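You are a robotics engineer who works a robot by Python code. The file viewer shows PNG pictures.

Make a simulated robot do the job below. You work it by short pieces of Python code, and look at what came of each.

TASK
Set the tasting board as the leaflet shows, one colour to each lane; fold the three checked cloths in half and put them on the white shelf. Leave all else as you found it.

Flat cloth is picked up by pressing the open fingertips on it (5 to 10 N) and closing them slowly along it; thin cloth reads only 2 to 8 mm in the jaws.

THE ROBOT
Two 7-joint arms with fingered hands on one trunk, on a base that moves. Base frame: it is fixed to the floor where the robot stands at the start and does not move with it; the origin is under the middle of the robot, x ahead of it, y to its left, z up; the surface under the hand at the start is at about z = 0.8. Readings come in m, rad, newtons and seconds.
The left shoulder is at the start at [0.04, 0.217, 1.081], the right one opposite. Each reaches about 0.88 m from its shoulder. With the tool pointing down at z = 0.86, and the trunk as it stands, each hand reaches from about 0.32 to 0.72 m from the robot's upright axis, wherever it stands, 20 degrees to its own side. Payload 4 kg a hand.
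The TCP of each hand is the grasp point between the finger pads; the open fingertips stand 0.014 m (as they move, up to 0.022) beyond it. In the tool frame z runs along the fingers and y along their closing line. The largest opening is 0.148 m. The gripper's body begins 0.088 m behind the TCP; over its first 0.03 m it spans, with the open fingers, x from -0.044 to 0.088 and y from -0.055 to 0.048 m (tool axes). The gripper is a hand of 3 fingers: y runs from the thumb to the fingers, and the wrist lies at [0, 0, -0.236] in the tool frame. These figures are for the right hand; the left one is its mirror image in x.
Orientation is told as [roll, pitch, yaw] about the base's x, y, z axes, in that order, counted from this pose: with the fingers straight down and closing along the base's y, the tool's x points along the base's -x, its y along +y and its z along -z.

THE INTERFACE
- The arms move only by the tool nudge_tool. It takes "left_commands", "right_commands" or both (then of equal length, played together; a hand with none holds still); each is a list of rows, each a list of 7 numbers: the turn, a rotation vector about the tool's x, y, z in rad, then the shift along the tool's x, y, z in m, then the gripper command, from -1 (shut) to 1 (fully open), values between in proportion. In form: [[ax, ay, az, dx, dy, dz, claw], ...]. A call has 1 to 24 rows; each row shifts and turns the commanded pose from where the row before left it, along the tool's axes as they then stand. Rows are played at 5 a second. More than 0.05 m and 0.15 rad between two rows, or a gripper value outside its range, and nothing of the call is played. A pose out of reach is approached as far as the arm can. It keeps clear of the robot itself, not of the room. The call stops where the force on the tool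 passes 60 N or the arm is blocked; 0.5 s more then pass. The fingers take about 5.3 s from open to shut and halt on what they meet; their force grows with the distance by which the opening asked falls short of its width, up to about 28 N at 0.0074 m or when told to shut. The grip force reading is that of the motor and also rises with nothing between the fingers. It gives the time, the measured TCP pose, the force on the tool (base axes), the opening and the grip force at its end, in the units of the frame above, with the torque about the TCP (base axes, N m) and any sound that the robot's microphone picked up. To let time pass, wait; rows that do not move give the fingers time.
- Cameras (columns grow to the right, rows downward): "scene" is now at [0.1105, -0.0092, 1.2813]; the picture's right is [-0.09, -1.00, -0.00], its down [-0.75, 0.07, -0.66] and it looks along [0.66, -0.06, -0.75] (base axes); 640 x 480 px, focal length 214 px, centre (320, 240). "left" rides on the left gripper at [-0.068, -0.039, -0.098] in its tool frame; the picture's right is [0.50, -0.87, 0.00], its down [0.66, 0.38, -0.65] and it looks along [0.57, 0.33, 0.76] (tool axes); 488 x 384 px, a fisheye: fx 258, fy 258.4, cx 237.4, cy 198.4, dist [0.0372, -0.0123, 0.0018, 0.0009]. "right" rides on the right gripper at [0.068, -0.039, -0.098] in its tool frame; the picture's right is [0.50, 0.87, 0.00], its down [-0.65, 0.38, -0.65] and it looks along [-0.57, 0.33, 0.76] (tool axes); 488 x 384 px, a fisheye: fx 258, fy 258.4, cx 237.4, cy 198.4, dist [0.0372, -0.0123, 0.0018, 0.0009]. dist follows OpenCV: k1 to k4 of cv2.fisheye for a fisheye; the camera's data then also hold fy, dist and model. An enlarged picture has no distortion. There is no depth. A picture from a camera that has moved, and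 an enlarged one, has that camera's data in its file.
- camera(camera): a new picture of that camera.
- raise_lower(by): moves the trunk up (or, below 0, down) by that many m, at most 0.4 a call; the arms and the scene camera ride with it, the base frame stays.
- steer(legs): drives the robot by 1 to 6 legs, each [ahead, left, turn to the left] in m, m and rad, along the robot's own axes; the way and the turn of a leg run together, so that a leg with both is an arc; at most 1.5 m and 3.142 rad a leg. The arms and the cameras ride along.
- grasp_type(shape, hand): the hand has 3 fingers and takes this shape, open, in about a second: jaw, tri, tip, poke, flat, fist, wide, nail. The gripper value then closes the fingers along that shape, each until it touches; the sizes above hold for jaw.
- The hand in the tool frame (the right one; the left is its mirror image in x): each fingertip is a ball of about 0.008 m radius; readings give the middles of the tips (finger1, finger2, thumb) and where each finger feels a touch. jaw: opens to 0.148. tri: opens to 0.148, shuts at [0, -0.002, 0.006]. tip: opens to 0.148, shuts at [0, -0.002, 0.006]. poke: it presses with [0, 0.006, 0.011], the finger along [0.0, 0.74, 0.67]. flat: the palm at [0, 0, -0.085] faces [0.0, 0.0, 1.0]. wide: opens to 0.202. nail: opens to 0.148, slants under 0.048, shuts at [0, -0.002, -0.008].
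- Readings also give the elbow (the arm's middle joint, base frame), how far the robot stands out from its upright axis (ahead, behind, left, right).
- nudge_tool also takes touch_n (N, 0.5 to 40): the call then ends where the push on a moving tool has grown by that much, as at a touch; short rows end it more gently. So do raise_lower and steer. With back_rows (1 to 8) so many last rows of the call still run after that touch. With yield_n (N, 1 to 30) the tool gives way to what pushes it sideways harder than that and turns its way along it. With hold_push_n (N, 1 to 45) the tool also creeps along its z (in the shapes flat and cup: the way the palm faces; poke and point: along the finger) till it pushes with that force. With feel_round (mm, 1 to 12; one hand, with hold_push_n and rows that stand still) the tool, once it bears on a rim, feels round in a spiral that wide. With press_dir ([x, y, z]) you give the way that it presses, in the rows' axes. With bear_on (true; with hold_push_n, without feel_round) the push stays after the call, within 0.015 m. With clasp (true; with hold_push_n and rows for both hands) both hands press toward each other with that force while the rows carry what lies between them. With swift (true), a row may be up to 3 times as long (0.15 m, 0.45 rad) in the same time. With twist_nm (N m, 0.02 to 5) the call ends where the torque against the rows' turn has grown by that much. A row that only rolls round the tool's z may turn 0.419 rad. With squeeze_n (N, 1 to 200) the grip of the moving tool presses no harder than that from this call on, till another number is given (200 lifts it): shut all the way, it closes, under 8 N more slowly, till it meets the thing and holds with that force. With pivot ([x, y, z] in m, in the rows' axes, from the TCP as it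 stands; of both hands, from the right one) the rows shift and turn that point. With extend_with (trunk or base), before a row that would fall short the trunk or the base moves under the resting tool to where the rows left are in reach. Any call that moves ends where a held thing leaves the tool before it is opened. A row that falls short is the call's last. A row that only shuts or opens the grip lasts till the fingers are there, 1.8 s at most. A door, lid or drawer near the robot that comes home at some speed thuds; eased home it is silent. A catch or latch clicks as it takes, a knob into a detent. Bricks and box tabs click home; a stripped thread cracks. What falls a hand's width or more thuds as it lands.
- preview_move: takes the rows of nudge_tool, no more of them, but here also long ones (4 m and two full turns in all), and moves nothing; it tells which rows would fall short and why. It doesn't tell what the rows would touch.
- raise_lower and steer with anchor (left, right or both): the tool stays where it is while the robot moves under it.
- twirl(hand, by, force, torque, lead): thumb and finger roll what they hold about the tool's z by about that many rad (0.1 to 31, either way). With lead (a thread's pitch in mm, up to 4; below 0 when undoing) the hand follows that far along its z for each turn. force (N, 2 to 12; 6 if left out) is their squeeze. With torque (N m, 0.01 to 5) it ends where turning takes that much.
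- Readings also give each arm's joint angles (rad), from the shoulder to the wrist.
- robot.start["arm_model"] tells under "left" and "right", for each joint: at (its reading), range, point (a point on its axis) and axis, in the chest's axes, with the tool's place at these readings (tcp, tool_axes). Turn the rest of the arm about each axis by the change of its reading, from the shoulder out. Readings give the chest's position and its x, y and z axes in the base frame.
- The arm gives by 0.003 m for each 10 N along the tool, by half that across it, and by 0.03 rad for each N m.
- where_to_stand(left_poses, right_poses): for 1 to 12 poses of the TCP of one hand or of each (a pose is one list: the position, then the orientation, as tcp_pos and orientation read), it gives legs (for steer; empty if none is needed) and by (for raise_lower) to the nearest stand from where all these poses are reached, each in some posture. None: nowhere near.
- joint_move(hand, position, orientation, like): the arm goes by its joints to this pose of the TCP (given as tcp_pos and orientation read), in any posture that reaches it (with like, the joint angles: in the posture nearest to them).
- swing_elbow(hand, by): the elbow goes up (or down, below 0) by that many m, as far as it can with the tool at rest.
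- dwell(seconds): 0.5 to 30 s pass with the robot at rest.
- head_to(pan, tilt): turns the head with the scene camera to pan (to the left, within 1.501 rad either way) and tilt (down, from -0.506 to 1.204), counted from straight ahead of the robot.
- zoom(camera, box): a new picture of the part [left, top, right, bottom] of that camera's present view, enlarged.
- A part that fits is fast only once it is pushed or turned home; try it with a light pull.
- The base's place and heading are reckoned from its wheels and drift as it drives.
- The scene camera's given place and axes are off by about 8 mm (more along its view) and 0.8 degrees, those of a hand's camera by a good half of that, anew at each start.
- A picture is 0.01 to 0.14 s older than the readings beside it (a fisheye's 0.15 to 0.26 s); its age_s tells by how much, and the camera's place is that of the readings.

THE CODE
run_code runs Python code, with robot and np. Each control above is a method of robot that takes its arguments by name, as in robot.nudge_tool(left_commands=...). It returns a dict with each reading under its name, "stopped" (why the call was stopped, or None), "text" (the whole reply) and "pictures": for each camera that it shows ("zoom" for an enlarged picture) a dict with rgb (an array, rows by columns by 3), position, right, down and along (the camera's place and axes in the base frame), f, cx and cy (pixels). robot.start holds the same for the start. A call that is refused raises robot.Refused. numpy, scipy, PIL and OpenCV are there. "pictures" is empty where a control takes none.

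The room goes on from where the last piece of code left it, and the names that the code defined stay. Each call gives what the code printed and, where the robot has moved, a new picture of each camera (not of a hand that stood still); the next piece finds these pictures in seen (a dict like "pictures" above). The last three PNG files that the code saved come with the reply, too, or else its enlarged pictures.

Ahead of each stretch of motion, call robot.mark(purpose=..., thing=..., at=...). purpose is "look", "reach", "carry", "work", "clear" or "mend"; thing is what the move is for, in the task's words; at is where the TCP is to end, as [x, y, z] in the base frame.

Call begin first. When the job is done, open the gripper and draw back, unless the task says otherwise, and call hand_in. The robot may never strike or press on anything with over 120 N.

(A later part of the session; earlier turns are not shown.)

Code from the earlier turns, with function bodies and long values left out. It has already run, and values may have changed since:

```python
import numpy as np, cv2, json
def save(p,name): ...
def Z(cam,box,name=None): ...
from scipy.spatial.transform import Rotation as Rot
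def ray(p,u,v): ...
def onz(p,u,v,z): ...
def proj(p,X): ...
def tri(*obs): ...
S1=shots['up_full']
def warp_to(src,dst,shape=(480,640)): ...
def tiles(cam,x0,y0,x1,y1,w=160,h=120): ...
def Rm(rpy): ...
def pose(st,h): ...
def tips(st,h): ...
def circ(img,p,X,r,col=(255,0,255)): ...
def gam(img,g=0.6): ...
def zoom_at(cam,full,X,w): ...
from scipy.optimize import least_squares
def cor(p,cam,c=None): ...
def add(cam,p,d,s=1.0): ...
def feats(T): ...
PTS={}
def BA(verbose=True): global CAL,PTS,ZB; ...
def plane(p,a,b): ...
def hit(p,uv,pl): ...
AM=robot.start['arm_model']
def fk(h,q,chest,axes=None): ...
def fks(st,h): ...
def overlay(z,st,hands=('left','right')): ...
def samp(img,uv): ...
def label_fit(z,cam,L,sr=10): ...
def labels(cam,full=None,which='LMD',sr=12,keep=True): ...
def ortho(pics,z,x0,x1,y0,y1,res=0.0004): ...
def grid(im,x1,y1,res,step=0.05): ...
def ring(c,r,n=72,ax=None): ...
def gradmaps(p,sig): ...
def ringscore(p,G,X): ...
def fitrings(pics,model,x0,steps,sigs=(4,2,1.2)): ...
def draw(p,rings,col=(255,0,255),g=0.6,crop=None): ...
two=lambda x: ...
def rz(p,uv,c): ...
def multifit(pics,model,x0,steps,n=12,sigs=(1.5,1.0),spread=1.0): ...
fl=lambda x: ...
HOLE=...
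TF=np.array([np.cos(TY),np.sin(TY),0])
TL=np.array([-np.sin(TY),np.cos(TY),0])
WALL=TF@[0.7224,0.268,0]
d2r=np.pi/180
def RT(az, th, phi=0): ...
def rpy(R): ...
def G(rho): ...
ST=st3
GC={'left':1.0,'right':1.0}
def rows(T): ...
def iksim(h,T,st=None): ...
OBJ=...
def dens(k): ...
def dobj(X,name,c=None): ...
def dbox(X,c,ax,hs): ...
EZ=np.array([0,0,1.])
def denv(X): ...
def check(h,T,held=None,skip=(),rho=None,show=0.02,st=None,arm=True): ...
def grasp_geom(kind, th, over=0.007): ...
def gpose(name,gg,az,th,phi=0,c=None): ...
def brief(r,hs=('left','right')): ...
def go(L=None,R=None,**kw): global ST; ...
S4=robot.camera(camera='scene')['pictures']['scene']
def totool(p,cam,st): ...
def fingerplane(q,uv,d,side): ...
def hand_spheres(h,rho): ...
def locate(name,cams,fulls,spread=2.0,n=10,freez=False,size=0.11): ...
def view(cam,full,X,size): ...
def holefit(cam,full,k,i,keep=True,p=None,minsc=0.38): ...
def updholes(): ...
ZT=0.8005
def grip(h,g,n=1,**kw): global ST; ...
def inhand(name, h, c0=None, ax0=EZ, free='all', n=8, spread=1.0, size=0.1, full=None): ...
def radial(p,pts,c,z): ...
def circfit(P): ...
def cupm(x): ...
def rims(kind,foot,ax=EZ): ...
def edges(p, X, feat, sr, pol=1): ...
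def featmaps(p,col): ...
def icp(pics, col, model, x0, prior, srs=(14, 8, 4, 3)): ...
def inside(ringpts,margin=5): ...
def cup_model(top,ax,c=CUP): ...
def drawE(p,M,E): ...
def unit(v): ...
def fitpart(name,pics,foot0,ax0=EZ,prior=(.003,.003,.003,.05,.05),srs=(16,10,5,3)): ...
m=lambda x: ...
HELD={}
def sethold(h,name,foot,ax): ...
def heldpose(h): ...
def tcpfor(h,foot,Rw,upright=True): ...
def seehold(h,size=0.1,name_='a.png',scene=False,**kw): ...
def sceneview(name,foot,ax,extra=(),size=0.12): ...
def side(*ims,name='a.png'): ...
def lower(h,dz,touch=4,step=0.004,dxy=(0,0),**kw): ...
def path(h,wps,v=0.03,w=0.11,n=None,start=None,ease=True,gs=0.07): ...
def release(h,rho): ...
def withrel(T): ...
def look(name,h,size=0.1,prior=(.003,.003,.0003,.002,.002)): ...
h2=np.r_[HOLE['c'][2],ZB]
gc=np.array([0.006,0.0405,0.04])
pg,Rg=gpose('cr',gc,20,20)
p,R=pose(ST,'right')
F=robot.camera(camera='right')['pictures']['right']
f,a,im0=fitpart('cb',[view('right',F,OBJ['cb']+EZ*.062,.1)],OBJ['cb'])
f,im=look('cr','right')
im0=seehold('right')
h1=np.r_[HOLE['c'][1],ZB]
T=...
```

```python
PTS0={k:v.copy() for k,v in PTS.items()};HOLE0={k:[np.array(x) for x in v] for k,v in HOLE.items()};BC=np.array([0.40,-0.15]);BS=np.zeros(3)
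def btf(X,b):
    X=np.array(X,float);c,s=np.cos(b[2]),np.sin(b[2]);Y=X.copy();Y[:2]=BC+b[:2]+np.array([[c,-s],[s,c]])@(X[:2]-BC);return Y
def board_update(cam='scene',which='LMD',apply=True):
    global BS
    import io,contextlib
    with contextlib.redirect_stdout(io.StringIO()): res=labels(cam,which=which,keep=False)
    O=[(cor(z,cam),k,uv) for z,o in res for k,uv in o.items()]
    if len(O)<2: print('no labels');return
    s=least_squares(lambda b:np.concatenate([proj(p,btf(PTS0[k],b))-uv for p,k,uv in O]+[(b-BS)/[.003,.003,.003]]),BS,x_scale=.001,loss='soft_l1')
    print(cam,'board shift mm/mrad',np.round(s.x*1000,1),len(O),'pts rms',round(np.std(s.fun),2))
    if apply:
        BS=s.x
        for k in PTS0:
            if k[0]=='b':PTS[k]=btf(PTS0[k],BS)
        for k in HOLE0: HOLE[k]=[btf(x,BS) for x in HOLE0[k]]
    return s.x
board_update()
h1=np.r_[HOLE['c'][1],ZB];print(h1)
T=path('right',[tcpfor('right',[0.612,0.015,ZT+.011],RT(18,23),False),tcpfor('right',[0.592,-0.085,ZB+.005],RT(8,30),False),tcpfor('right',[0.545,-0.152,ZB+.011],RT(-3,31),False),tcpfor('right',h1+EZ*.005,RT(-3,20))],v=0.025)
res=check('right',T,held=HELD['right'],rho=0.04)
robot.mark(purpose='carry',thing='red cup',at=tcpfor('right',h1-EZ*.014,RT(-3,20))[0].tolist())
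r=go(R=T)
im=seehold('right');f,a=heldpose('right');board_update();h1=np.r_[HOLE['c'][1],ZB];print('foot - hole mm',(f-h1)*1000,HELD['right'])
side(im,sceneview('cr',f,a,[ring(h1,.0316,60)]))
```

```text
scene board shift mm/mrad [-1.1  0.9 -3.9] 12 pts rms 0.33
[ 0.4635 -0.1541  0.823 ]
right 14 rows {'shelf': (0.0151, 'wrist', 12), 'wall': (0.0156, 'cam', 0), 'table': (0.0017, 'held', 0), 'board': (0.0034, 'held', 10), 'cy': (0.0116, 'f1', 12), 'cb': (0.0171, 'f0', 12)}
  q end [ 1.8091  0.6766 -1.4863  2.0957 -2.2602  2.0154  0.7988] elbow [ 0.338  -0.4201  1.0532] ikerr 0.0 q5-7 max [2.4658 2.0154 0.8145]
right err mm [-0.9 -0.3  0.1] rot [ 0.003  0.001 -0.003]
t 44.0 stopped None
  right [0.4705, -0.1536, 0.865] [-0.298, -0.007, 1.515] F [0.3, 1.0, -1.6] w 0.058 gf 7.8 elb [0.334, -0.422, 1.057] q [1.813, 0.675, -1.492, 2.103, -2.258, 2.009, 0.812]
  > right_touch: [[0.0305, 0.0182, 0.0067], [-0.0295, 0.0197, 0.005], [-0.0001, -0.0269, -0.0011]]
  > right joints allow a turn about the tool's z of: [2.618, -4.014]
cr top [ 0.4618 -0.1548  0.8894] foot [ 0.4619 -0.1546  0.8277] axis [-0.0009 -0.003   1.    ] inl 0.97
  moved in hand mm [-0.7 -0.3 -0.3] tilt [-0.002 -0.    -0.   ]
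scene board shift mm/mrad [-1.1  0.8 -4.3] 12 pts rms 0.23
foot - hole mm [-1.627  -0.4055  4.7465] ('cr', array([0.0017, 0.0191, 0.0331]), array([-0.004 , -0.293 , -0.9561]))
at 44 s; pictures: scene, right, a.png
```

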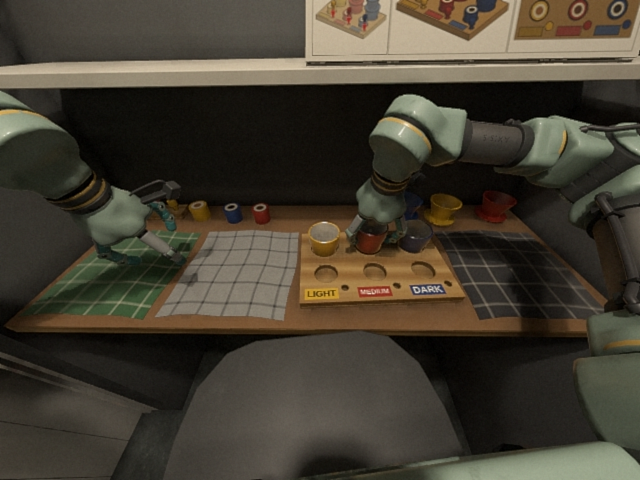

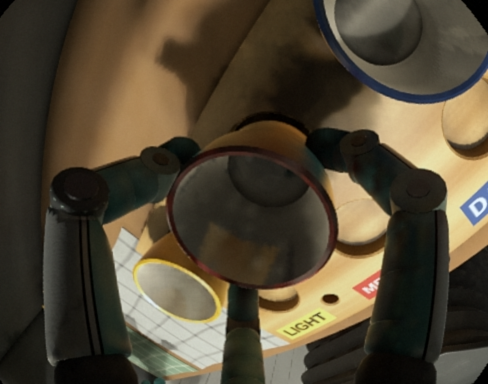

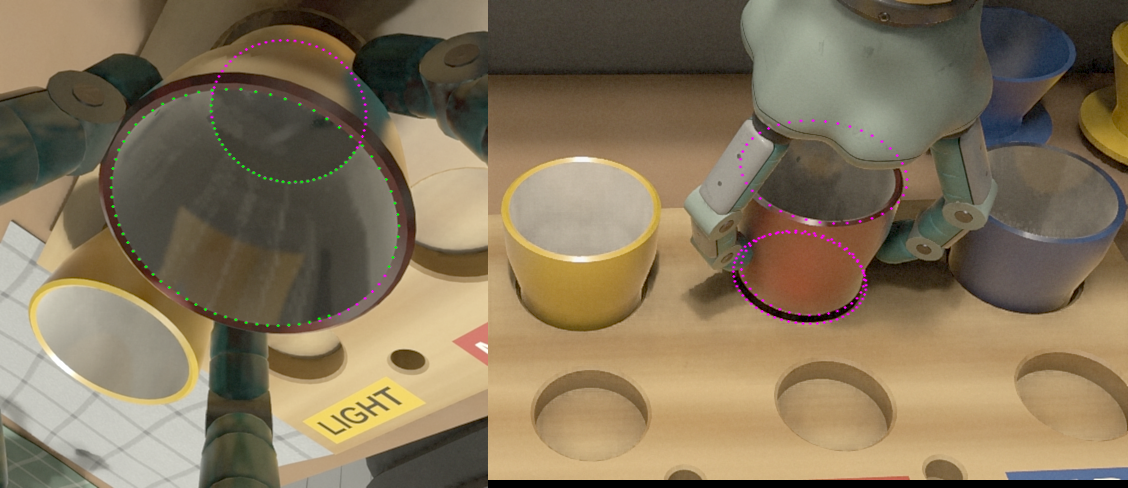

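```python
r=lower('right',0.0178,dxy=(h1-f)[:2]+[-0.0003,-0.0002])
im=seehold('right');f,a=heldpose('right');print('foot - hole mm',(f-h1)*1000)
side(im,sceneview('cr',f,a,[ring(h1,.0316,60)]))
OBJ['cr']=np.r_[HOLE['c'][1],ZB-.0137]
for n_ in ('dy','dr','db'): OBJ[n_]=OBJ[n_]+[-0.0005,-0.0008,0]
gd=np.array([0.0,0.042,0.04])
p,R=pose(ST,'right');pg,Rg=gpose('dy',gd,-3,28)
T=path('right',[(p+[0,0,.005],R,G(.048)),(p+[-0.003,0.0,0.035],RT(-3,24),G(.052)),([0.455,-0.175,0.914],RT(-3,30),G(.055)),([0.45,-0.31,0.914],RT(-3,31),G(.06)),([0.49,-0.385,0.885],RT(-3,31),G(.061)),(pg+[-0.018,0,0.017],RT(-3,30),G(.061)),(pg,Rg,G(.061))],v=0.034,start=release('right',.039))
check('right',T);
```

```text
right err mm [0.8 0.1 0.3] rot [-0.    -0.002 -0.   ]
t 45.5 stopped None
  right [0.4726, -0.1533, 0.8475] [-0.3, -0.007, 1.515] F [0.7, -1.1, -0.8] w 0.0572 gf 8.0 elb [0.337, -0.422, 1.046] q [1.777, 0.677, -1.506, 2.114, -2.29, 1.984, 0.833]
  > right_touch: [[0.0303, 0.0187, 0.0063], [-0.0305, 0.0205, 0.0058], [0.0003, -0.027, -0.0007]]
  > right joints allow a turn about the tool's z of: [2.618, -4.014]
cr top [ 0.4641 -0.1545  0.8719] foot [ 0.464  -0.1545  0.8102] axis [ 0.0008 -0.0007  1.    ] inl 0.98
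  moved in hand mm [-0.  -0.2 -0. ] tilt [0.004 0.002 0.   ]
foot - hole mm [  0.5436  -0.2919 -12.8041]
right 18 rows {'shelf': (0.0185, 'wrist', 15), 'wall': (0.0129, 'f2', 18), 'table': (0.0139, 'f0', 18), 'board': (0.0032, 'f0', 1), 'cy': (0.0121, 'f1', 5), 'cb': (0.0085, 'f1', 13), 'cr': (-0.007, 'f0', 0), 'db': (0.0137, 'f1', 18), 'dy': (0.0064, 'f2', 17)}
  q end [ 1.7403  1.1314 -1.5691  1.7841 -2.2596  1.5934  0.2562] elbow [ 0.2233 -0.5342  1.01  ] ikerr 0.0 q5-7 max [2.3476 2.0481 0.8855]
at 46 s; pictures: scene, right, a.png
```

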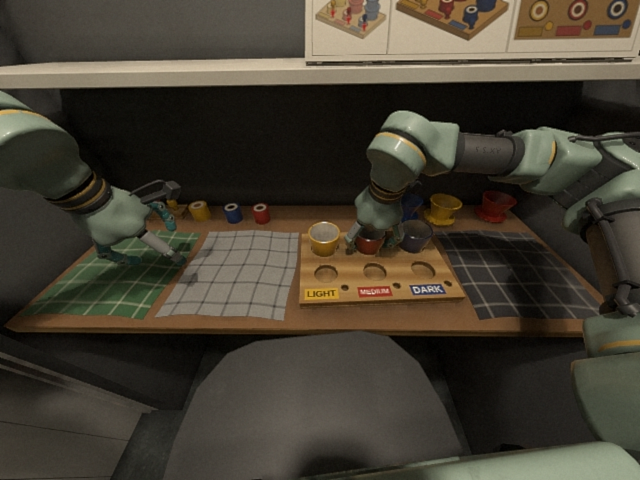

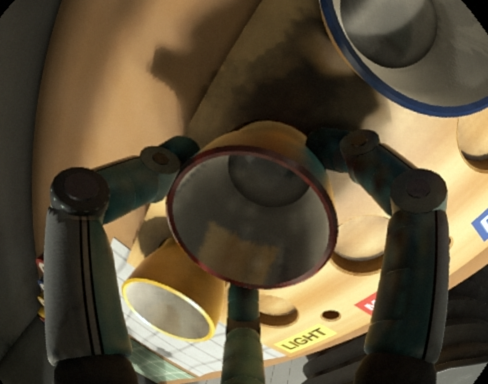

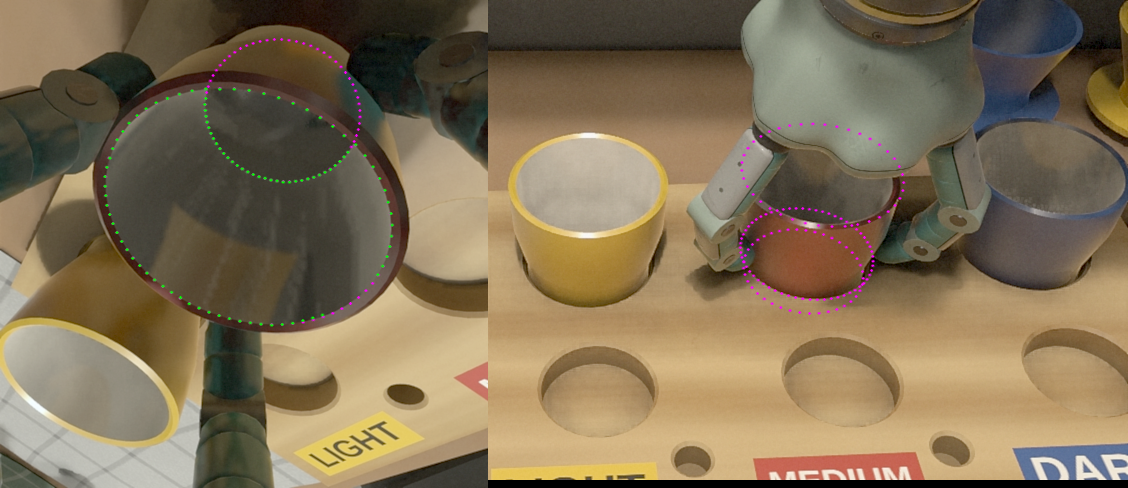

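```python
robot.mark(purpose='clear',thing='red cup',at=(p+[-0.01,0,0.06]).tolist())
r=grip('right',G(.043));HELD.pop('right')
p,R=pose(ST,'right')
T=path('right',[(p+[0,0,.006],R,G(.051)),(p+[-0.003,0.0,0.036],RT(-3,24),G(.055)),([0.455,-0.175,0.915],RT(-3,30),G(.057)),([0.45,-0.335,0.915],RT(-3,31),G(.06)),([0.49,-0.39,0.885],RT(-3,31),G(.061)),(pg+[-0.016,0,0.017],RT(-3,30),G(.062)),(pg,Rg,G(.061))],v=0.034)
check('right',T[2:])
robot.mark(purpose='reach',thing='yellow dripper',at=pg.tolist())
r=go(R=T)
board_update()
F=robot.camera(camera='right')['pictures']['right'];pd0=view('right',F,OBJ['dy']+EZ*.0635,.11)
side(cv2.resize(draw(pd0,rims('d',OBJ['dy'])),None,fx=1.5,fy=1.5),sceneview('dy',OBJ['dy'],EZ))
```

```text
t 46.8 stopped None
  right [0.4724, -0.153, 0.8471] [-0.298, -0.007, 1.515] F [0.0, 0.0, 0.0] w 0.0702 gf 0.0 elb [0.337, -0.422, 1.045] q [1.777, 0.677, -1.506, 2.114, -2.29, 1.984, 0.834]
  > left_mean force: [0.23, 0.38, -0.18]
  > right_mean force: [0.28, -0.04, 0.0]
  > right joints allow a turn about the tool's z of: [2.618, -4.014]
  tips [[0.0367, 0.0218, 0.0061], [-0.0369, 0.0226, 0.0061], [0.0002, -0.043, 0.0059]] torque [0.02, 0.03, 0.01]
right 16 rows {'shelf': (0.0182, 'wrist', 13), 'wall': (0.0129, 'f2', 16), 'table': (0.0139, 'f0', 16), 'board': (0.0025, 'f0', 0), 'cy': (0.0103, 'f1', 3), 'cb': (0.013, 'f0', 3), 'cr': (-0.001, 'f0', 0), 'db': (0.0137, 'f1', 16), 'dy': (0.0071, 'f2', 15)}
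  q end [ 1.7435  1.1313 -1.5724  1.7824 -2.2572  1.592   0.2554] elbow [ 0.2231 -0.5339  1.0102] ikerr 0.0 q5-7 max [2.3502 2.0491 0.8846]
right err mm [-118.5   81.9   72.1] rot [-0.002 -0.047  0.007]
t 50.1 stopped stopped in row 13 (right hand): the arm was blocked (forearm on something outside); the commanded pose is now the measured one
  right [0.4508, -0.3132, 0.9146] [-0.536, 0.0, 1.525] F [0.1, 1.7, -0.7] w 0.1037 gf 0.0 elb [0.194, -0.543, 1.044] q [1.941, 1.18, -1.475, 2.286, -2.297, 1.934, 0.517]
  > right joints allow a turn about the tool's z of: [2.967, -3.665]
  > the right forearm leant on something, up to 18 N
  > stops so far: 1
  > stopped in row 13 (right hand): the arm was blocked (forearm on something outside); the commanded pose is now the measured one
scene board shift mm/mrad [-1.2  0.8 -4.4] 12 pts rms 0.21
at 50 s; pictures: scene, right, a.png
```

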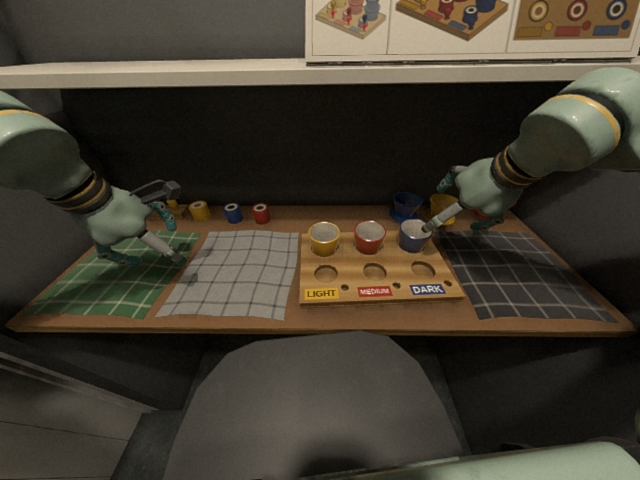

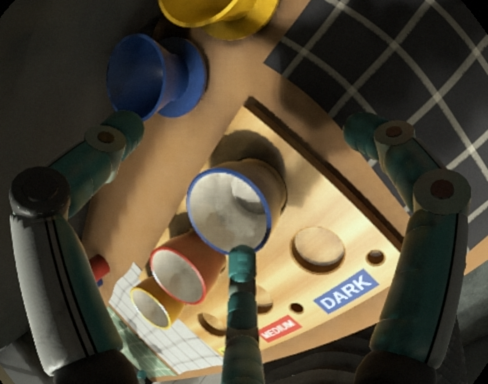

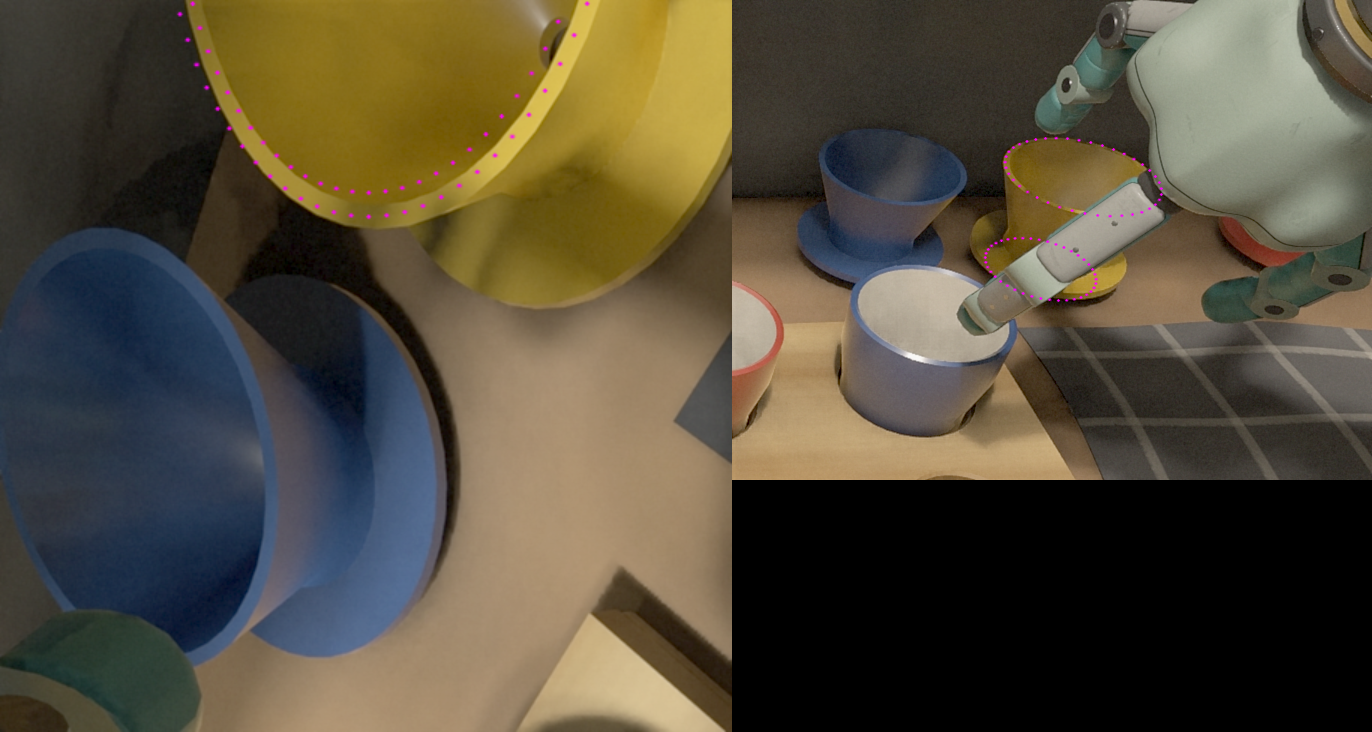

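```python
print(ST['text'])
F=robot.camera(camera='scene')['pictures']['scene']
za=Z('scene',[480,40,640,400]);zb=Z('scene',[0,40,160,400])
def wallortho(p,res=0.002):
    ls=np.arange(0.85,-0.85,-res);zs=np.arange(1.7,0.7,-res);Zz,Ll=np.meshgrid(zs,ls,indexing='ij');P=(WALL*TF+Ll[...,None]*TL+Zz[...,None]*EZ).reshape(-1,3)
    uv=proj(p,P).astype(np.float32).reshape(len(zs),len(ls),2);im=cv2.remap(gam(p['rgb'],.5),uv[...,0],uv[...,1],cv2.INTER_LINEAR)
    for l in np.arange(-.8,.81,.1): u=int((0.85-l)/res);cv2.line(im,(u,0),(u,10),(255,0,255));cv2.putText(im,'%.1f'%l,(u-12,22),0,.4,(255,255,255))
    return im
save(np.vstack([wallortho(cor(S1,'scene')),wallortho(cor(S4,'scene'))]),'a.png')
save(cv2.resize(gam(S4['rgb'],.45),None,fx=2,fy=2,interpolation=cv2.INTER_CUBIC),'b.png')
print('elbows across',TL@ST['right_elbow'],TL@ST['left_elbow'],'along',TF@ST['right_elbow'],TF@ST['left_elbow'])
print('table ends',[TL@onz(cor(S4,'scene'),u,v,ZT) for u,v in ((6,327),(138,206),(510,207),(636,327))])
```

```text
t: 50.1
left_tcp_pos: [0.4387, 0.2805, 0.8899]
left_orientation: [0.162, -0.269, -0.649]
left_contact_force: [0.0, 0.3, 0.3]
left_wrist_torque: [-0.05, 0.0, -0.05]
left_width: 0.0842
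left_gripper_force: 0.1
left_shape: jaw
left_fingertips: [[-0.0428, 0.0253, 0.0067], [0.0432, 0.0251, 0.0054], [-0.0004, -0.0503, 0.0058]]
left_joint angles: [2.129, 1.066, -1.778, 2.189, -2.016, 1.789, -1.642]
left_elbow: [0.215, 0.522, 1.083]
right_tcp_pos: [0.4508, -0.3132, 0.9146]
right_orientation: [-0.536, 0.0, 1.525]
right_contact_force: [0.1, 1.7, -0.7]
right_wrist_torque: [-0.17, -0.01, -0.14]
right_width: 0.1037
right_gripper_force: 0.0
right_shape: jaw
right_fingertips: [[0.0519, 0.0302, 0.0057], [-0.0517, 0.0308, 0.0056], [-0.0001, -0.0605, 0.0055]]
right_joint angles: [1.941, 1.18, -1.475, 2.286, -2.297, 1.934, 0.517]
right_elbow: [0.194, -0.543, 1.044]
right joints allow a turn about the tool's z of: [2.967, -3.665]
the right forearm leant on something, up to 18 N
trunk travel left (down, up): [-0.151, 0.355]
robot x, y, heading: [-0.0018, -0.0004, -0.0]
stands out: [0.52, 0.28, 0.59, 0.61]
chest position: [0.0035, 0.0005, 0.9806]
chest axes: [[1.0, -0.0002, -0.0036], [0.0002, 1.0, -0.0005], [0.0036, 0.0005, 1.0]]
head pan, tilt: [-0.099, 0.75]
stops so far: 1
stopped in row 13 (right hand): the arm was blocked (forearm on something outside); the commanded pose is now the measured one
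elbows across -0.5179152601219449 0.5427591252864334 along 0.25347343713458076 0.1553110811188491
table ends [np.float64(0.6024431609650058), np.float64(0.6100096191671197), np.float64(-0.5779926513850838), np.float64(-0.560026270489688)]
at 50 s; pictures: a.png, b.png
```

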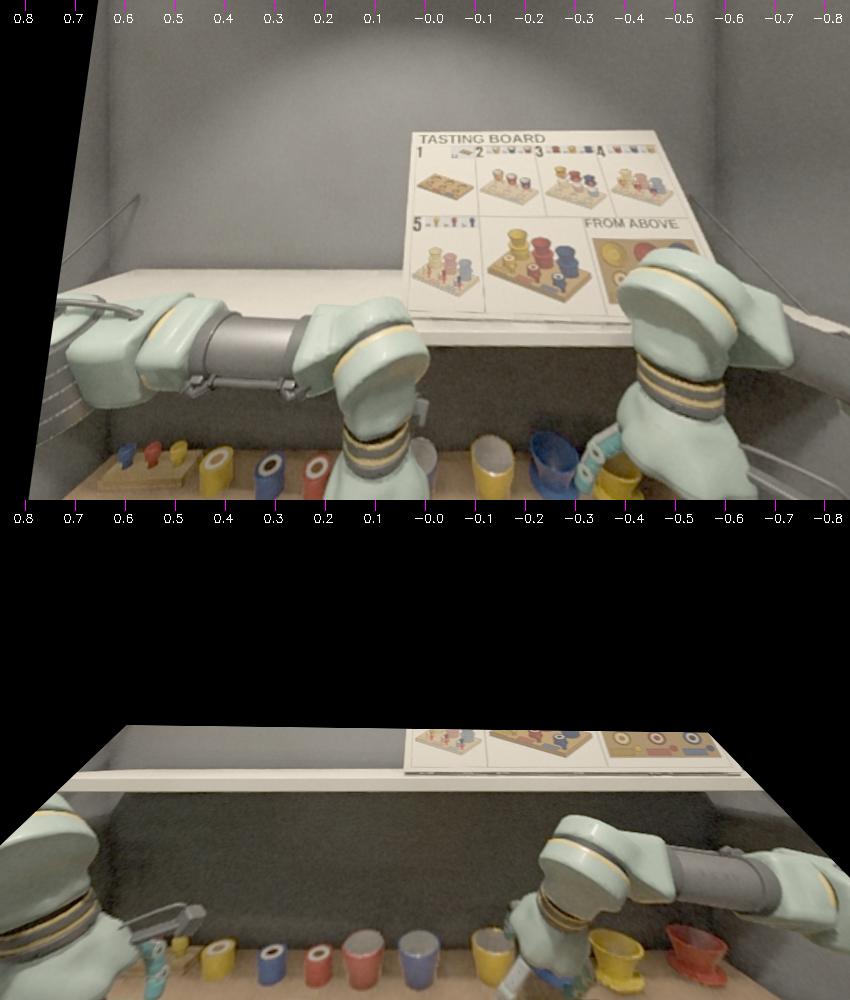

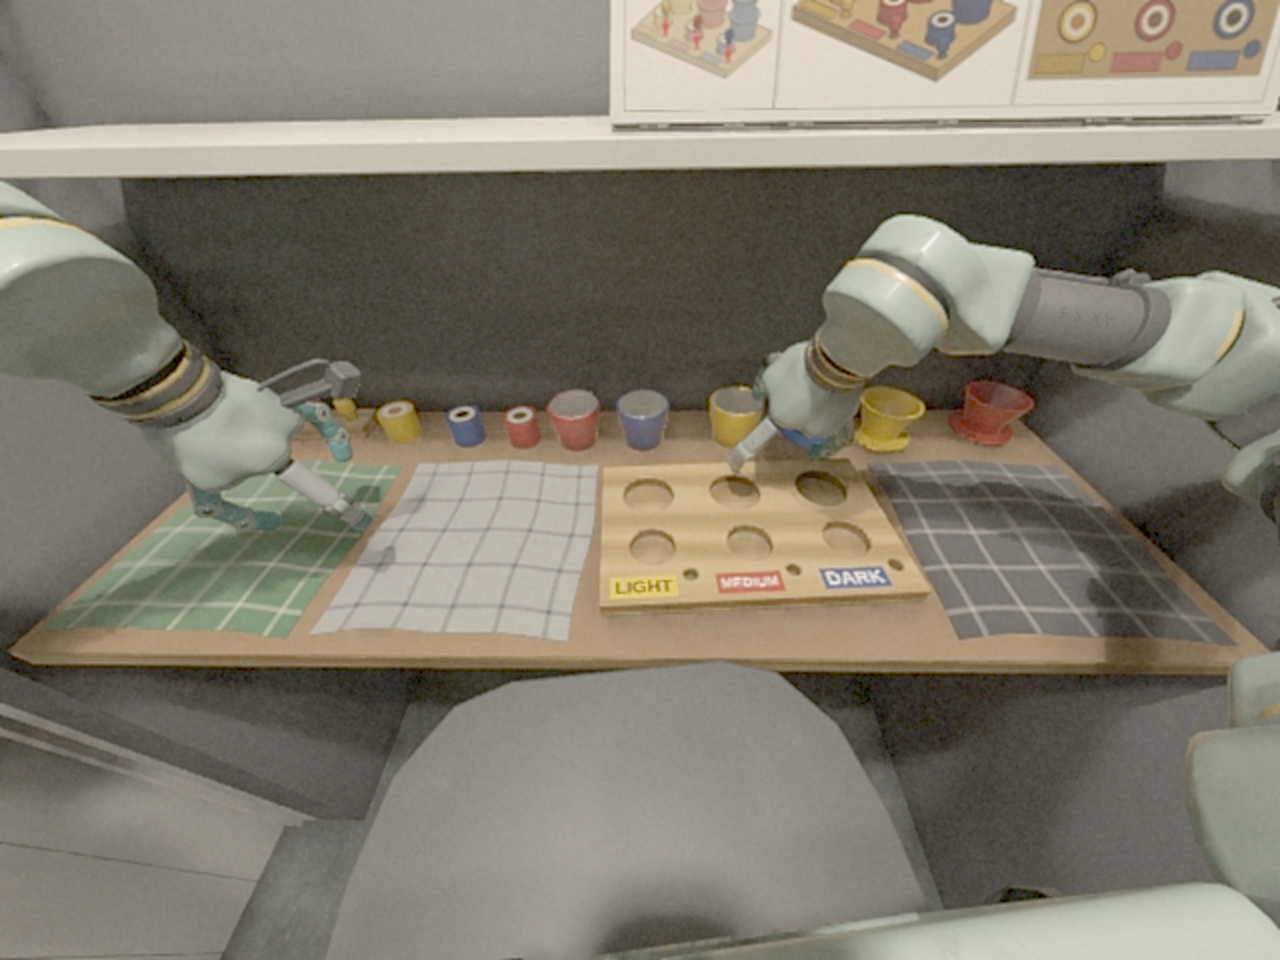

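```python
_denv0=denv
WR=-0.583;WLF=0.62
def denv(X):
    D=_denv0(X);D['rwall']=X@TL-WR;D['lwall']=dbox(X,TF*0.5+TL*(WLF+.05)+EZ*1.2,[TF,TL,EZ],[.27,.05,1.2]);return D
def swing_sim(h,by,st=None):
    st=st or ST;q=np.array(st[h+'_joint angles']);ch=np.array(st['chest position']);ax=st['chest axes'];P,A,t0,R0_=fk(h,q,ch,ax);z0=P[3,2];lim=np.array(AM[h]['range'])
    for _ in range(400):
        P,A,t,Rt=fk(h,q,ch,ax);J=np.vstack([np.cross(A,t-P).T,0.3*A.T]);n=np.linalg.svd(J)[2][-1]
        dz=sum(np.cross(A[i],P[3]-P[i])[2]*n[i] for i in range(3));rem=z0+by-P[3,2]
        if abs(rem)<.001 or abs(dz)<.005: break
        q2=q+n*np.clip(rem/dz,-.02,.02)+np.linalg.pinv(J)@np.r_[t0-t,0.3*Rot.from_matrix(R0_@Rt.T).as_rotvec()]
        if (q2<lim[:,0]+.02).any() or (q2>lim[:,1]-.02).any(): print('limit');break
        q=q2
    s=dict(st);s[h+'_joint angles']=q;print('swing',by,'elbow',P[3],'q',q);return s
def chain(h,segs,start=None):
    T=[start or (*pose(ST,h),GC[h])]
    for s in segs: T+=path(h,s,start=T[-1],v=0.034)[1:]
    return T
def above(i,az,th=28): return gpose(None,gd,az,th,c=np.r_[HOLE['c'][i],0.8715+.004])
AZ={'dy':-15,'dr':-35,'db':-5}
def seq():
    out=[]
    for n_,i in (('dy',0),('dr',1),('db',2)):
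        az=AZ[n_];pg,Rg=gpose(n_,gd,az,28);u=np.array([np.cos(az*d2r),np.sin(az*d2r),0])
        out.append([([0.455,-0.345,0.915],RT(-15,31),G(.061)),(pg-.07*u+EZ*.035,RT(az,31)),(pg-.016*u+EZ*.017,RT(az,30)),(pg,Rg)])
        out.append([(pg-.02*u+EZ*.016,Rg,G(.045)),([0.49,-0.40,0.88],RT(-15,30)),([0.452,-0.35,0.92],RT(-10,28)),above(i,-3)])
    return out
TT=chain('right',seq());SK=[k for k in OBJ]
for by in (-0.16,-0.12,-0.08,0.08,0.12,0.16):
    s_=swing_sim('right',by);check('right',TT,st=s_,skip=SK,show=0.06)
```

```text
limit
swing -0.16 elbow [ 0.2454 -0.5162  0.9541] q [ 1.3201  1.0198 -0.6618  2.2859 -2.8388  2.6201  0.0058]
right 103 rows {'shelf': (0.0105, 'wrist', 45), 'wall': (0.0017, 'f2', 85), 'table': (0.0139, 'f0', 85), 'board': (0.0193, 'f1', 6), 'leaflet': (0.0295, 'wrist', 46), 'rwall': (-0.0213, 'elbow', 45)}
  q end [ 1.5643  0.9222 -0.9719  2.2563 -2.6641  2.4859  0.2978] elbow [ 0.2834 -0.492   0.9944] ikerr 0.0034 q5-7 max [2.8623 2.7194 0.5904]
limit
swing -0.12 elbow [ 0.2454 -0.5162  0.9541] q [ 1.3201  1.0198 -0.6618  2.2859 -2.8388  2.6201  0.0058]
right 103 rows {'shelf': (0.0105, 'wrist', 45), 'wall': (0.0017, 'f2', 85), 'table': (0.0139, 'f0', 85), 'board': (0.0193, 'f1', 6), 'leaflet': (0.0295, 'wrist', 46), 'rwall': (-0.0213, 'elbow', 45)}
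  q end [ 1.5643  0.9222 -0.9719  2.2563 -2.6641  2.4859  0.2978] elbow [ 0.2834 -0.492   0.9944] ikerr 0.0034 q5-7 max [2.8623 2.7194 0.5904]
swing -0.08 elbow [ 0.238  -0.5219  0.9655] q [ 1.3748  1.0528 -0.7431  2.2859 -2.7286  2.5003  0.1124]
right 103 rows {'shelf': (0.0105, 'wrist', 45), 'wall': (0.0017, 'f2', 85), 'table': (0.0139, 'f0', 85), 'board': (0.0193, 'f1', 6), 'leaflet': (0.0295, 'wrist', 46), 'rwall': (-0.0213, 'elbow', 45)}
  q end [ 1.5643  0.9222 -0.9719  2.2563 -2.6641  2.4859  0.2978] elbow [ 0.2834 -0.492   0.9944] ikerr 0.0012 q5-7 max [2.8623 2.7193 0.5904]
swing 0.08 elbow [ 0.1584 -0.53    1.1255] q [ 2.5457  1.1044 -2.2348  2.2861 -2.0477  1.5003  0.7311]
right 103 rows {'shelf': (0.0105, 'wrist', 45), 'wall': (0.0017, 'f2', 85), 'table': (0.0139, 'f0', 85), 'board': (0.0193, 'f1', 6), 'leaflet': (0.0295, 'wrist', 46), 'rwall': (-0.019, 'elbow', 45)}
  q end [ 2.5057  0.9111 -2.2059  2.2565 -1.9479  1.4391  0.8874] elbow [ 0.2015 -0.4894  1.1639] ikerr 0.0 q5-7 max [2.2238 1.6185 1.2974]
swing 0.12 elbow [ 0.1443 -0.5139  1.1653] q [ 2.7338  1.0092 -2.504   2.2862 -1.9428  1.2922  0.8113]
right 103 rows {'shelf': (0.0105, 'wrist', 45), 'wall': (0.0017, 'f2', 85), 'table': (0.0139, 'f0', 85), 'board': (0.0193, 'f1', 6), 'leaflet': (0.0295, 'wrist', 46), 'rwall': (-0.0145, 'elbow', 45)}
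  q end [ 2.5639  0.8819 -2.2889  2.2566 -1.9079  1.3657  0.9114] elbow [ 0.1958 -0.4831  1.1773] ikerr 0.0014 q5-7 max [2.1719 1.5201 1.3452]
limit
swing 0.16 elbow [ 0.1423 -0.5107  1.1716] q [ 2.7567  0.9919 -2.5401  2.2862 -1.9268  1.2594  0.8228]
right 103 rows {'shelf': (0.0105, 'wrist', 45), 'wall': (0.0017, 'f2', 85), 'table': (0.0139, 'f0', 85), 'board': (0.0193, 'f1', 6), 'leaflet': (0.0295, 'wrist', 46), 'rwall': (-0.0145, 'elbow', 45)}
  q end [ 2.5639  0.8819 -2.2889  2.2565 -1.9079  1.3657  0.9114] elbow [ 0.1958 -0.4831  1.1773] ikerr 0.0014 q5-7 max [2.1719 1.5201 1.3452]
at 50 s; pictures: none, as the robot has not moved
```

```python
F=robot.camera(camera='scene')['pictures']['scene'];c=cor(F,'scene')
zz=[cor(Z('scene',b),'scene') for b in ([0,300,240,480],[200,300,440,480],[400,300,640,480])]
im=ortho(zz,0.0,-0.1,0.9,-0.9,1.0,0.002)
save(grid(gam(im,.45),0.9,1.0,0.002,0.1),'a.png')
side(gam(zz[0]['rgb'],.45),gam(zz[2]['rgb'],.45),name='b.png')
for nm,uv in dict(wallfoot=(185,410),wallfoot2=(205,352),frame=(150,410),door1=(143,414),door2=(111,478),rfoot=(437,352),rfoot2=(470,450)).items():
    X=onz(c,*uv,0);print(nm,X,'TF',round(X@TF,3),'TL',round(X@TL,3))
```

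```text
wallfoot [0.3533 0.5824 0.    ] TF 0.286 TL 0.618
wallfoot2 [0.5939 0.5641 0.    ] TF 0.527 TL 0.627
frame [0.3697 0.7372 0.    ] TF 0.285 TL 0.774
door1 [0.3582 0.7613 0.    ] TF 0.271 TL 0.797
door2 [0.1723 0.7865 0.    ] TF 0.083 TL 0.801
rfoot [ 0.4639 -0.6376  0.    ] TF 0.532 TL -0.582
rfoot2 [ 0.1044 -0.5847  0.    ] TF 0.169 TL -0.569
at 50 s; pictures: a.png, b.png
```

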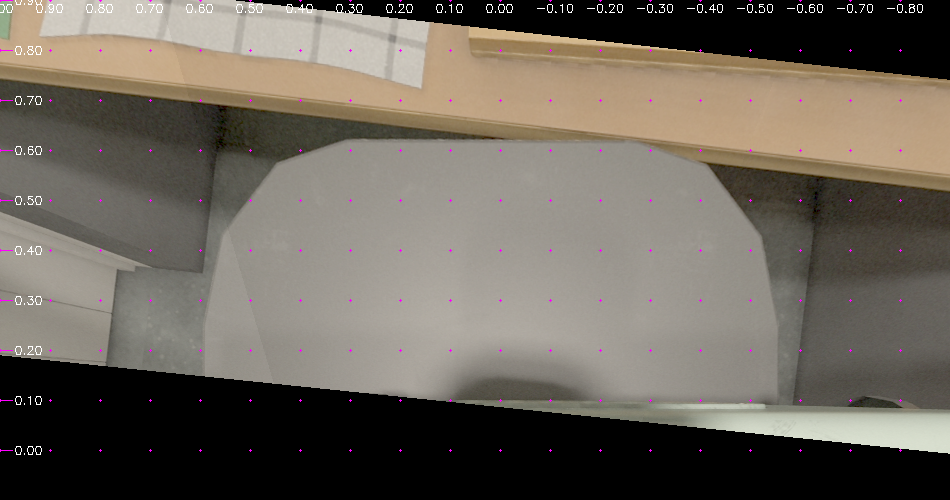

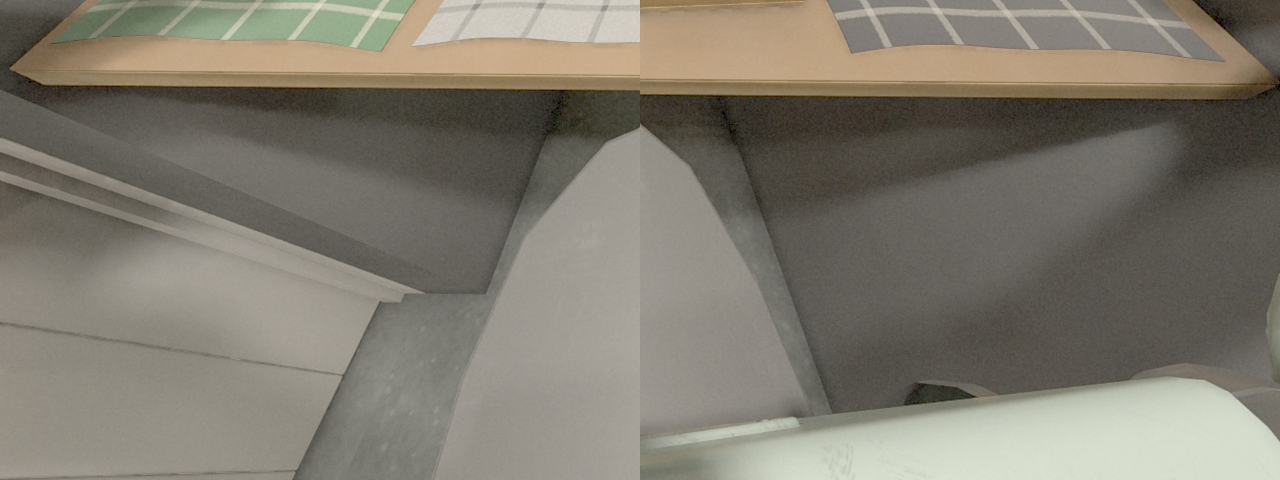

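```python
def denv(X):
    D=_denv0(X);D['rwall']=X@TL-WR;D['lwall']=np.minimum(dbox(X,TF*0.58+TL*(WLF+.2)+EZ*1.2,[TF,TL,EZ],[.3,.2,1.2]),0.77-X@TL);return D
def shifted(d,anchor=(),st=None):
    st=st or ST;s=dict(st);d=np.array(d,float);s['chest position']=np.array(st['chest position'])+d
    for h in ('left','right'):
        p,R=pose(st,h);s[h+'_tcp_pos']=p+d
        if h in anchor:
            s[h+'_joint angles']=iksim(h,[(p+d*(1-u),R,0) for u in np.linspace(0,1,10)],s)[-1][0];s[h+'_tcp_pos']=p
    return s
gt=np.array([0.0,0.0375,.032]);gp=np.array([0.0,0.0387,.02])
def lseq():
    out=[]
    for n_,i in (('tb',2),('tr',1),('ty',0)):
        pg,Rg=gpose(n_,gt,-10,16,-120)
        out+=[[(pg+[-.03,0,.025],RT(-10,24,-120),G(.045)),(pg,Rg)],[(pg+[-.05,0,.015],Rg),([0.38,0.06,0.875],RT(-55,16,-120)),gpose(None,gt,-63,16,-120,c=np.r_[HOLE['t'][i],ZB+.004])],[([0.37,0.06,0.88],RT(-55,16,-120))]]
    return out
def pseq(az):
    out=[]
    for n_,i in (('pb',2),('pr',1),('py',0)):
        pg,Rg=gpose(n_,gp,az,28,-120)
        out+=[[(pg+[-.03,0,.015],Rg,G(.03)),(pg,Rg)],[(pg+[-.05,0,.02],Rg),([0.36,0.06,0.89],RT(-25,28,-120)),gpose(None,gp,-25,28,-120,c=np.r_[HOLE['p'][i],ZB+.004])],[([0.36,0.06,0.89],RT(-25,28,-120))]]
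    return out
for sh in (0.07,0.09,0.11):
    print('--',sh);s_=shifted(TL*sh,['right']);check('right',TT,st=s_,skip=SK+['table','board','leaflet','wall'],show=0.08)
    st0=(*pose(s_,'left'),G(.05))
    check('left',chain('left',lseq(),st0),st=s_,skip=SK+['table','board','leaflet','wall'],show=0.08)
    check('left',chain('left',lseq()+pseq(15),st0),st=s_,skip=SK+['table','board','leaflet','wall'],show=0.08)
```

```text
-- 0.07
right 103 rows {'shelf': (0.0105, 'wrist', 45), 'rwall': (0.0228, 'cam', 50)}
  q end [ 1.9766  1.1989 -1.5028  2.2269 -2.2496  1.9554  0.4353] elbow [ 0.1975 -0.4756  1.0444] ikerr 0.0 q5-7 max [2.4671 2.0983 0.9289]
left 119 rows {'shelf': (-0.0005, 'wrist', 6), 'holder': (0.0006, 'f1', 96), 'lwall': (-0.0026, 'elbow', 90)}
  q end [ 1.9599  0.3652 -1.5311  2.1968 -1.8565  1.5814 -1.663 ] elbow [0.376  0.3891 1.1133] ikerr 0.0656 q5-7 max [2.1002 1.7912 2.0385]
left 275 rows {'shelf': (-0.0005, 'wrist', 6), 'holder': (0.0006, 'f1', 96), 'lwall': (-0.0092, 'elbow', 135)}
  q end [ 2.0389  0.2811 -1.5215  2.3998 -2.1441  1.7114 -0.882 ] elbow [0.3708 0.3593 1.1422] ikerr 0.1601 q5-7 max [2.2323 1.7912 2.0385]
-- 0.09
right 103 rows {'shelf': (0.0105, 'wrist', 45), 'rwall': (0.0228, 'cam', 50)}
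  q end [ 1.9828  1.2497 -1.5077  2.2088 -2.2429  1.9478  0.3706] elbow [ 0.1839 -0.4635  1.0384] ikerr 0.0 q5-7 max [2.4505 2.0903 0.9008]
left 119 rows {'shelf': (-0.0, 'wrist', 6), 'holder': (0.0006, 'f1', 96), 'lwall': (-0.016, 'elbow', 90)}
  q end [ 1.9563  0.3053 -1.5247  2.1646 -1.8668  1.5849 -1.6352] elbow [0.3837 0.3878 1.1144] ikerr 0.1043 q5-7 max [2.1022 1.7912 2.0257]
left 275 rows {'shelf': (-0.0, 'wrist', 6), 'holder': (0.0006, 'f1', 96), 'lwall': (-0.025, 'elbow', 138)}
  q end [ 2.0433  0.2183 -1.5232  2.3601 -2.147   1.7112 -0.8584] elbow [0.3757 0.3565 1.1453] ikerr 0.1928 q5-7 max [2.2334 1.7912 2.0257]
-- 0.11
right 103 rows {'shelf': (0.0105, 'wrist', 45), 'rwall': (0.0228, 'cam', 50)}
  q end [ 1.9902  1.2976 -1.5142  2.1865 -2.2364  1.9408  0.3044] elbow [ 0.1709 -0.4501  1.0326] ikerr 0.0 q5-7 max [2.4326 2.0809 0.8691]
left 119 rows {'shelf': (-0.0042, 'fore', 32), 'holder': (0.0006, 'f1', 96), 'lwall': (-0.0277, 'elbow', 90)}
  q end [ 1.9554  0.2465 -1.5217  2.1286 -1.8743  1.5855 -1.6117] elbow [0.3899 0.3865 1.1158] ikerr 0.1425 q5-7 max [2.1054 1.7912 2.0525]
left 275 rows {'shelf': (-0.0042, 'fore', 32), 'holder': (0.0006, 'f1', 96), 'lwall': (-0.0402, 'elbow', 138)}
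  q end [ 2.0494  0.1578 -1.5264  2.3169 -2.1472  1.7077 -0.839 ] elbow [0.3791 0.3543 1.1483] ikerr 0.2254 q5-7 max [2.2402 1.8014 2.0525]
at 50 s; pictures: none, as the robot has not moved
```

```python
s_=shifted(TL*.08,['right']);check('left',[(*pose(s_,'left'),G(.05))],st=s_,show=.06)
WT=np.eye(3)   # 2-D map from the first frame to the frame the robot now reckons in
def tf2(M,X):
    X=np.array(X,float);Y=X.copy();Y[...,:2]=X[...,:2]@M[:2,:2].T+M[:2,2];return Y
_denv1=denv
def denv(X): return _denv1(tf2(np.linalg.inv(WT),X))
def reregister(sr=30,which='LMD'):
    global WT,BC
    import io,contextlib
    for sr_ in (sr,8):
        with contextlib.redirect_stdout(io.StringIO()): res=labels('scene',which=which,keep=False,sr=sr_)
        O=[(cor(z,'scene'),k,uv) for z,o in res for k,uv in o.items()]
        if len(O)<3: print('labels not found',len(O));return res
        s=least_squares(lambda b:np.concatenate([proj(p,btf(PTS[k],b))-uv for p,k,uv in O]),np.zeros(3),x_scale=.001,loss='soft_l1');b=s.x
        print('drift mm/mrad',np.round(b*1000,1),len(O),'pts rms',round(np.std(s.fun),2))
        c,sn=np.cos(b[2]),np.sin(b[2]);M=np.eye(3);M[:2,:2]=[[c,-sn],[sn,c]];M[:2,2]=BC+b[:2]-M[:2,:2]@BC
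        WT=M@WT
        for D in (OBJ,PTS,PTS0):
            for k in D: D[k]=tf2(M,D[k])
        for D in (HOLE,HOLE0):
            for k in D: D[k]=[tf2(M,x) for x in D[k]]
        BC=tf2(M,BC)
robot.mark(purpose='mend',thing='room for the right elbow by the side wall',at=list(ST['right_tcp_pos']))
r=robot.steer(legs=[[0.009,0.08,0.0]],anchor='right');ST=r;brief(r);print(r['robot x, y, heading'])
reregister()
```

```text
left 0 rows {'shelf': (0.0811, 'wrist', 0), 'lwall': (0.0423, 'fore', 0)}
  q end [ 2.1295  1.064  -1.7791  2.1857 -2.0136  1.7912 -1.6466] elbow [0.2275 0.6017 1.0806] ikerr 0.0 q5-7 max [2.0136 1.7912 1.6466]
t 52.5 stopped None
  left [0.447, 0.3563, 0.8904] [0.162, -0.267, -0.649] F [0.0, 0.2, 0.2] w 0.0842 gf 0.1 elb [0.224, 0.599, 1.083] q [2.128, 1.065, -1.778, 2.189, -2.016, 1.787, -1.644]
  right [0.4499, -0.3175, 0.9139] [-0.536, -0.004, 1.525] F [0.3, 1.7, -0.3] w 0.1037 gf 0.0 elb [0.138, -0.493, 1.019] q [1.937, 1.384, -1.466, 2.197, -2.253, 1.887, 0.251]
  > the right forearm leant on something, up to 8 N
  > stops so far: 1
[0.0074, 0.0797, -0.0]
drift mm/mrad [-0.7 -1.6 -1. ] 10 pts rms 7.86
drift mm/mrad [-0.   0.1  0.3] 12 pts rms 0.28
at 52 s; pictures: scene, right, left, 273_zoom.png, 274_zoom.png, 275_zoom.png
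```

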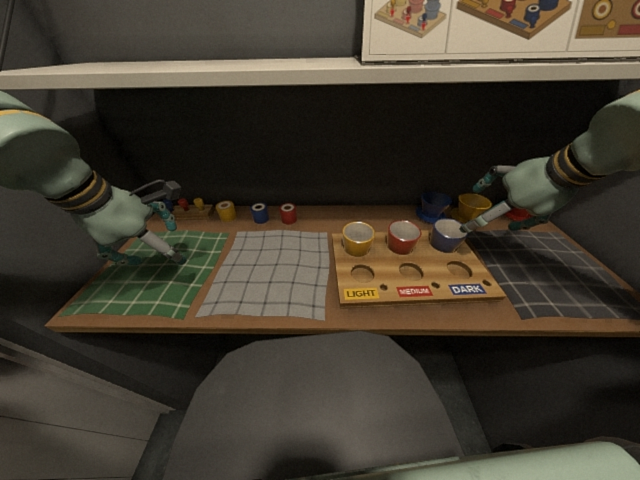

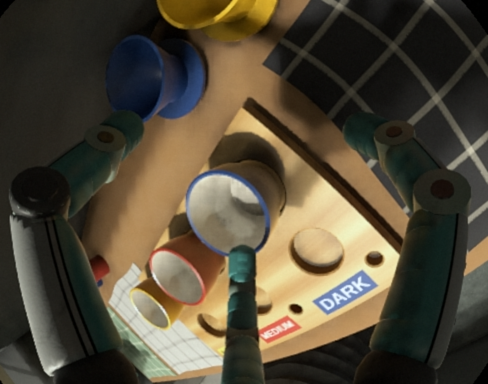

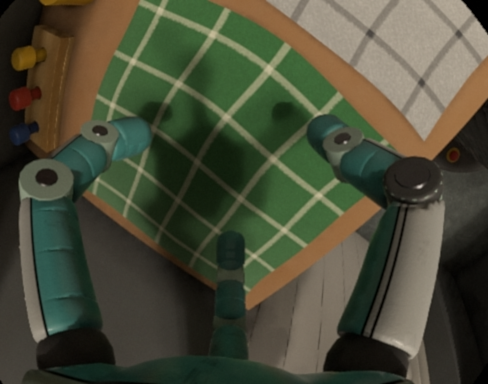

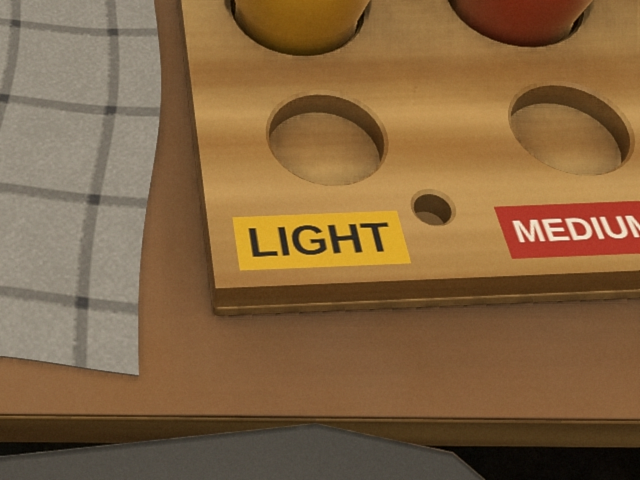

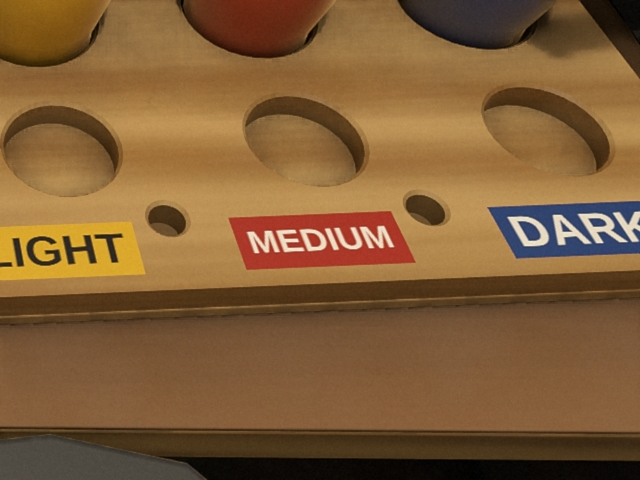

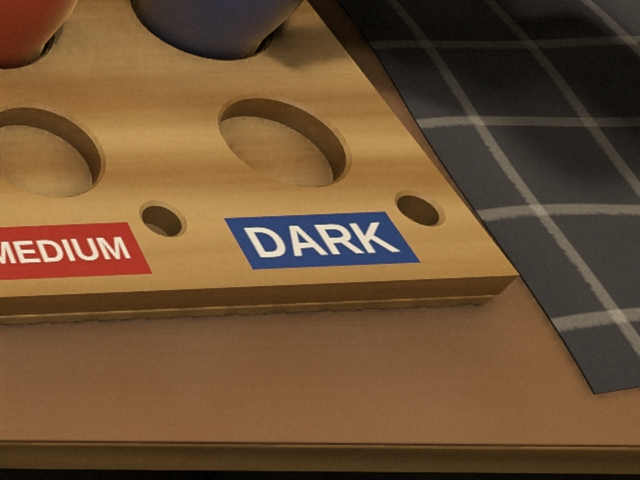

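```python
GC['right']=G(.06)
pg,Rg=gpose('dy',gd,-10,28);u=unit([np.cos(-10*d2r),np.sin(-10*d2r),0])
T=path('right',[([0.457,-0.365,0.908],RT(-7,31),G(.061)),([0.50,-0.385,0.877],RT(-10,31),G(.062)),(pg-.016*u+EZ*.017,RT(-10,30),G(.062)),(pg,Rg,G(.061))],v=0.028)
res=check('right',T,show=.03)
assert min(v[0] for v in res.values())>0.004
robot.mark(purpose='reach',thing='yellow dripper',at=pg.tolist())
r=go(R=T)
F=robot.camera(camera='right')['pictures']['right'];pd0=view('right',F,OBJ['dy']+EZ*.0635,.11)
side(cv2.resize(draw(pd0,rims('d',OBJ['dy'])),None,fx=1.5,fy=1.5),sceneview('dy',OBJ['dy'],EZ))
```

```text
right 9 rows {'shelf': (0.0213, 'wrist', 6), 'wall': (0.0129, 'f2', 9), 'table': (0.0139, 'f0', 9), 'board': (0.0197, 'f1', 6), 'cb': (0.0114, 'f1', 2), 'db': (0.0084, 'f1', 9), 'dy': (0.0074, 'f2', 8)}
  q end [ 1.7421  1.225  -1.5682  1.6826 -2.2575  1.5916  0.1778] elbow [ 0.2009 -0.4732  1.0048] ikerr 0.0 q5-7 max [2.3072 1.8873 0.247 ]
right err mm [0.4 0.7 0.1] rot [-0.002  0.002  0.004]
t 55.1 stopped None
  right [0.5689, -0.396, 0.8426] [-0.487, 0.002, 1.4] F [-0.1, 1.4, 0.0] w 0.1076 gf 0.0 elb [0.199, -0.473, 1.004] q [1.707, 1.225, -1.52, 1.684, -2.276, 1.609, 0.164]
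  > right joints allow a turn about the tool's z of: [2.967, -3.316]
  > stops so far: 1
at 55 s; pictures: scene, right, a.png
```

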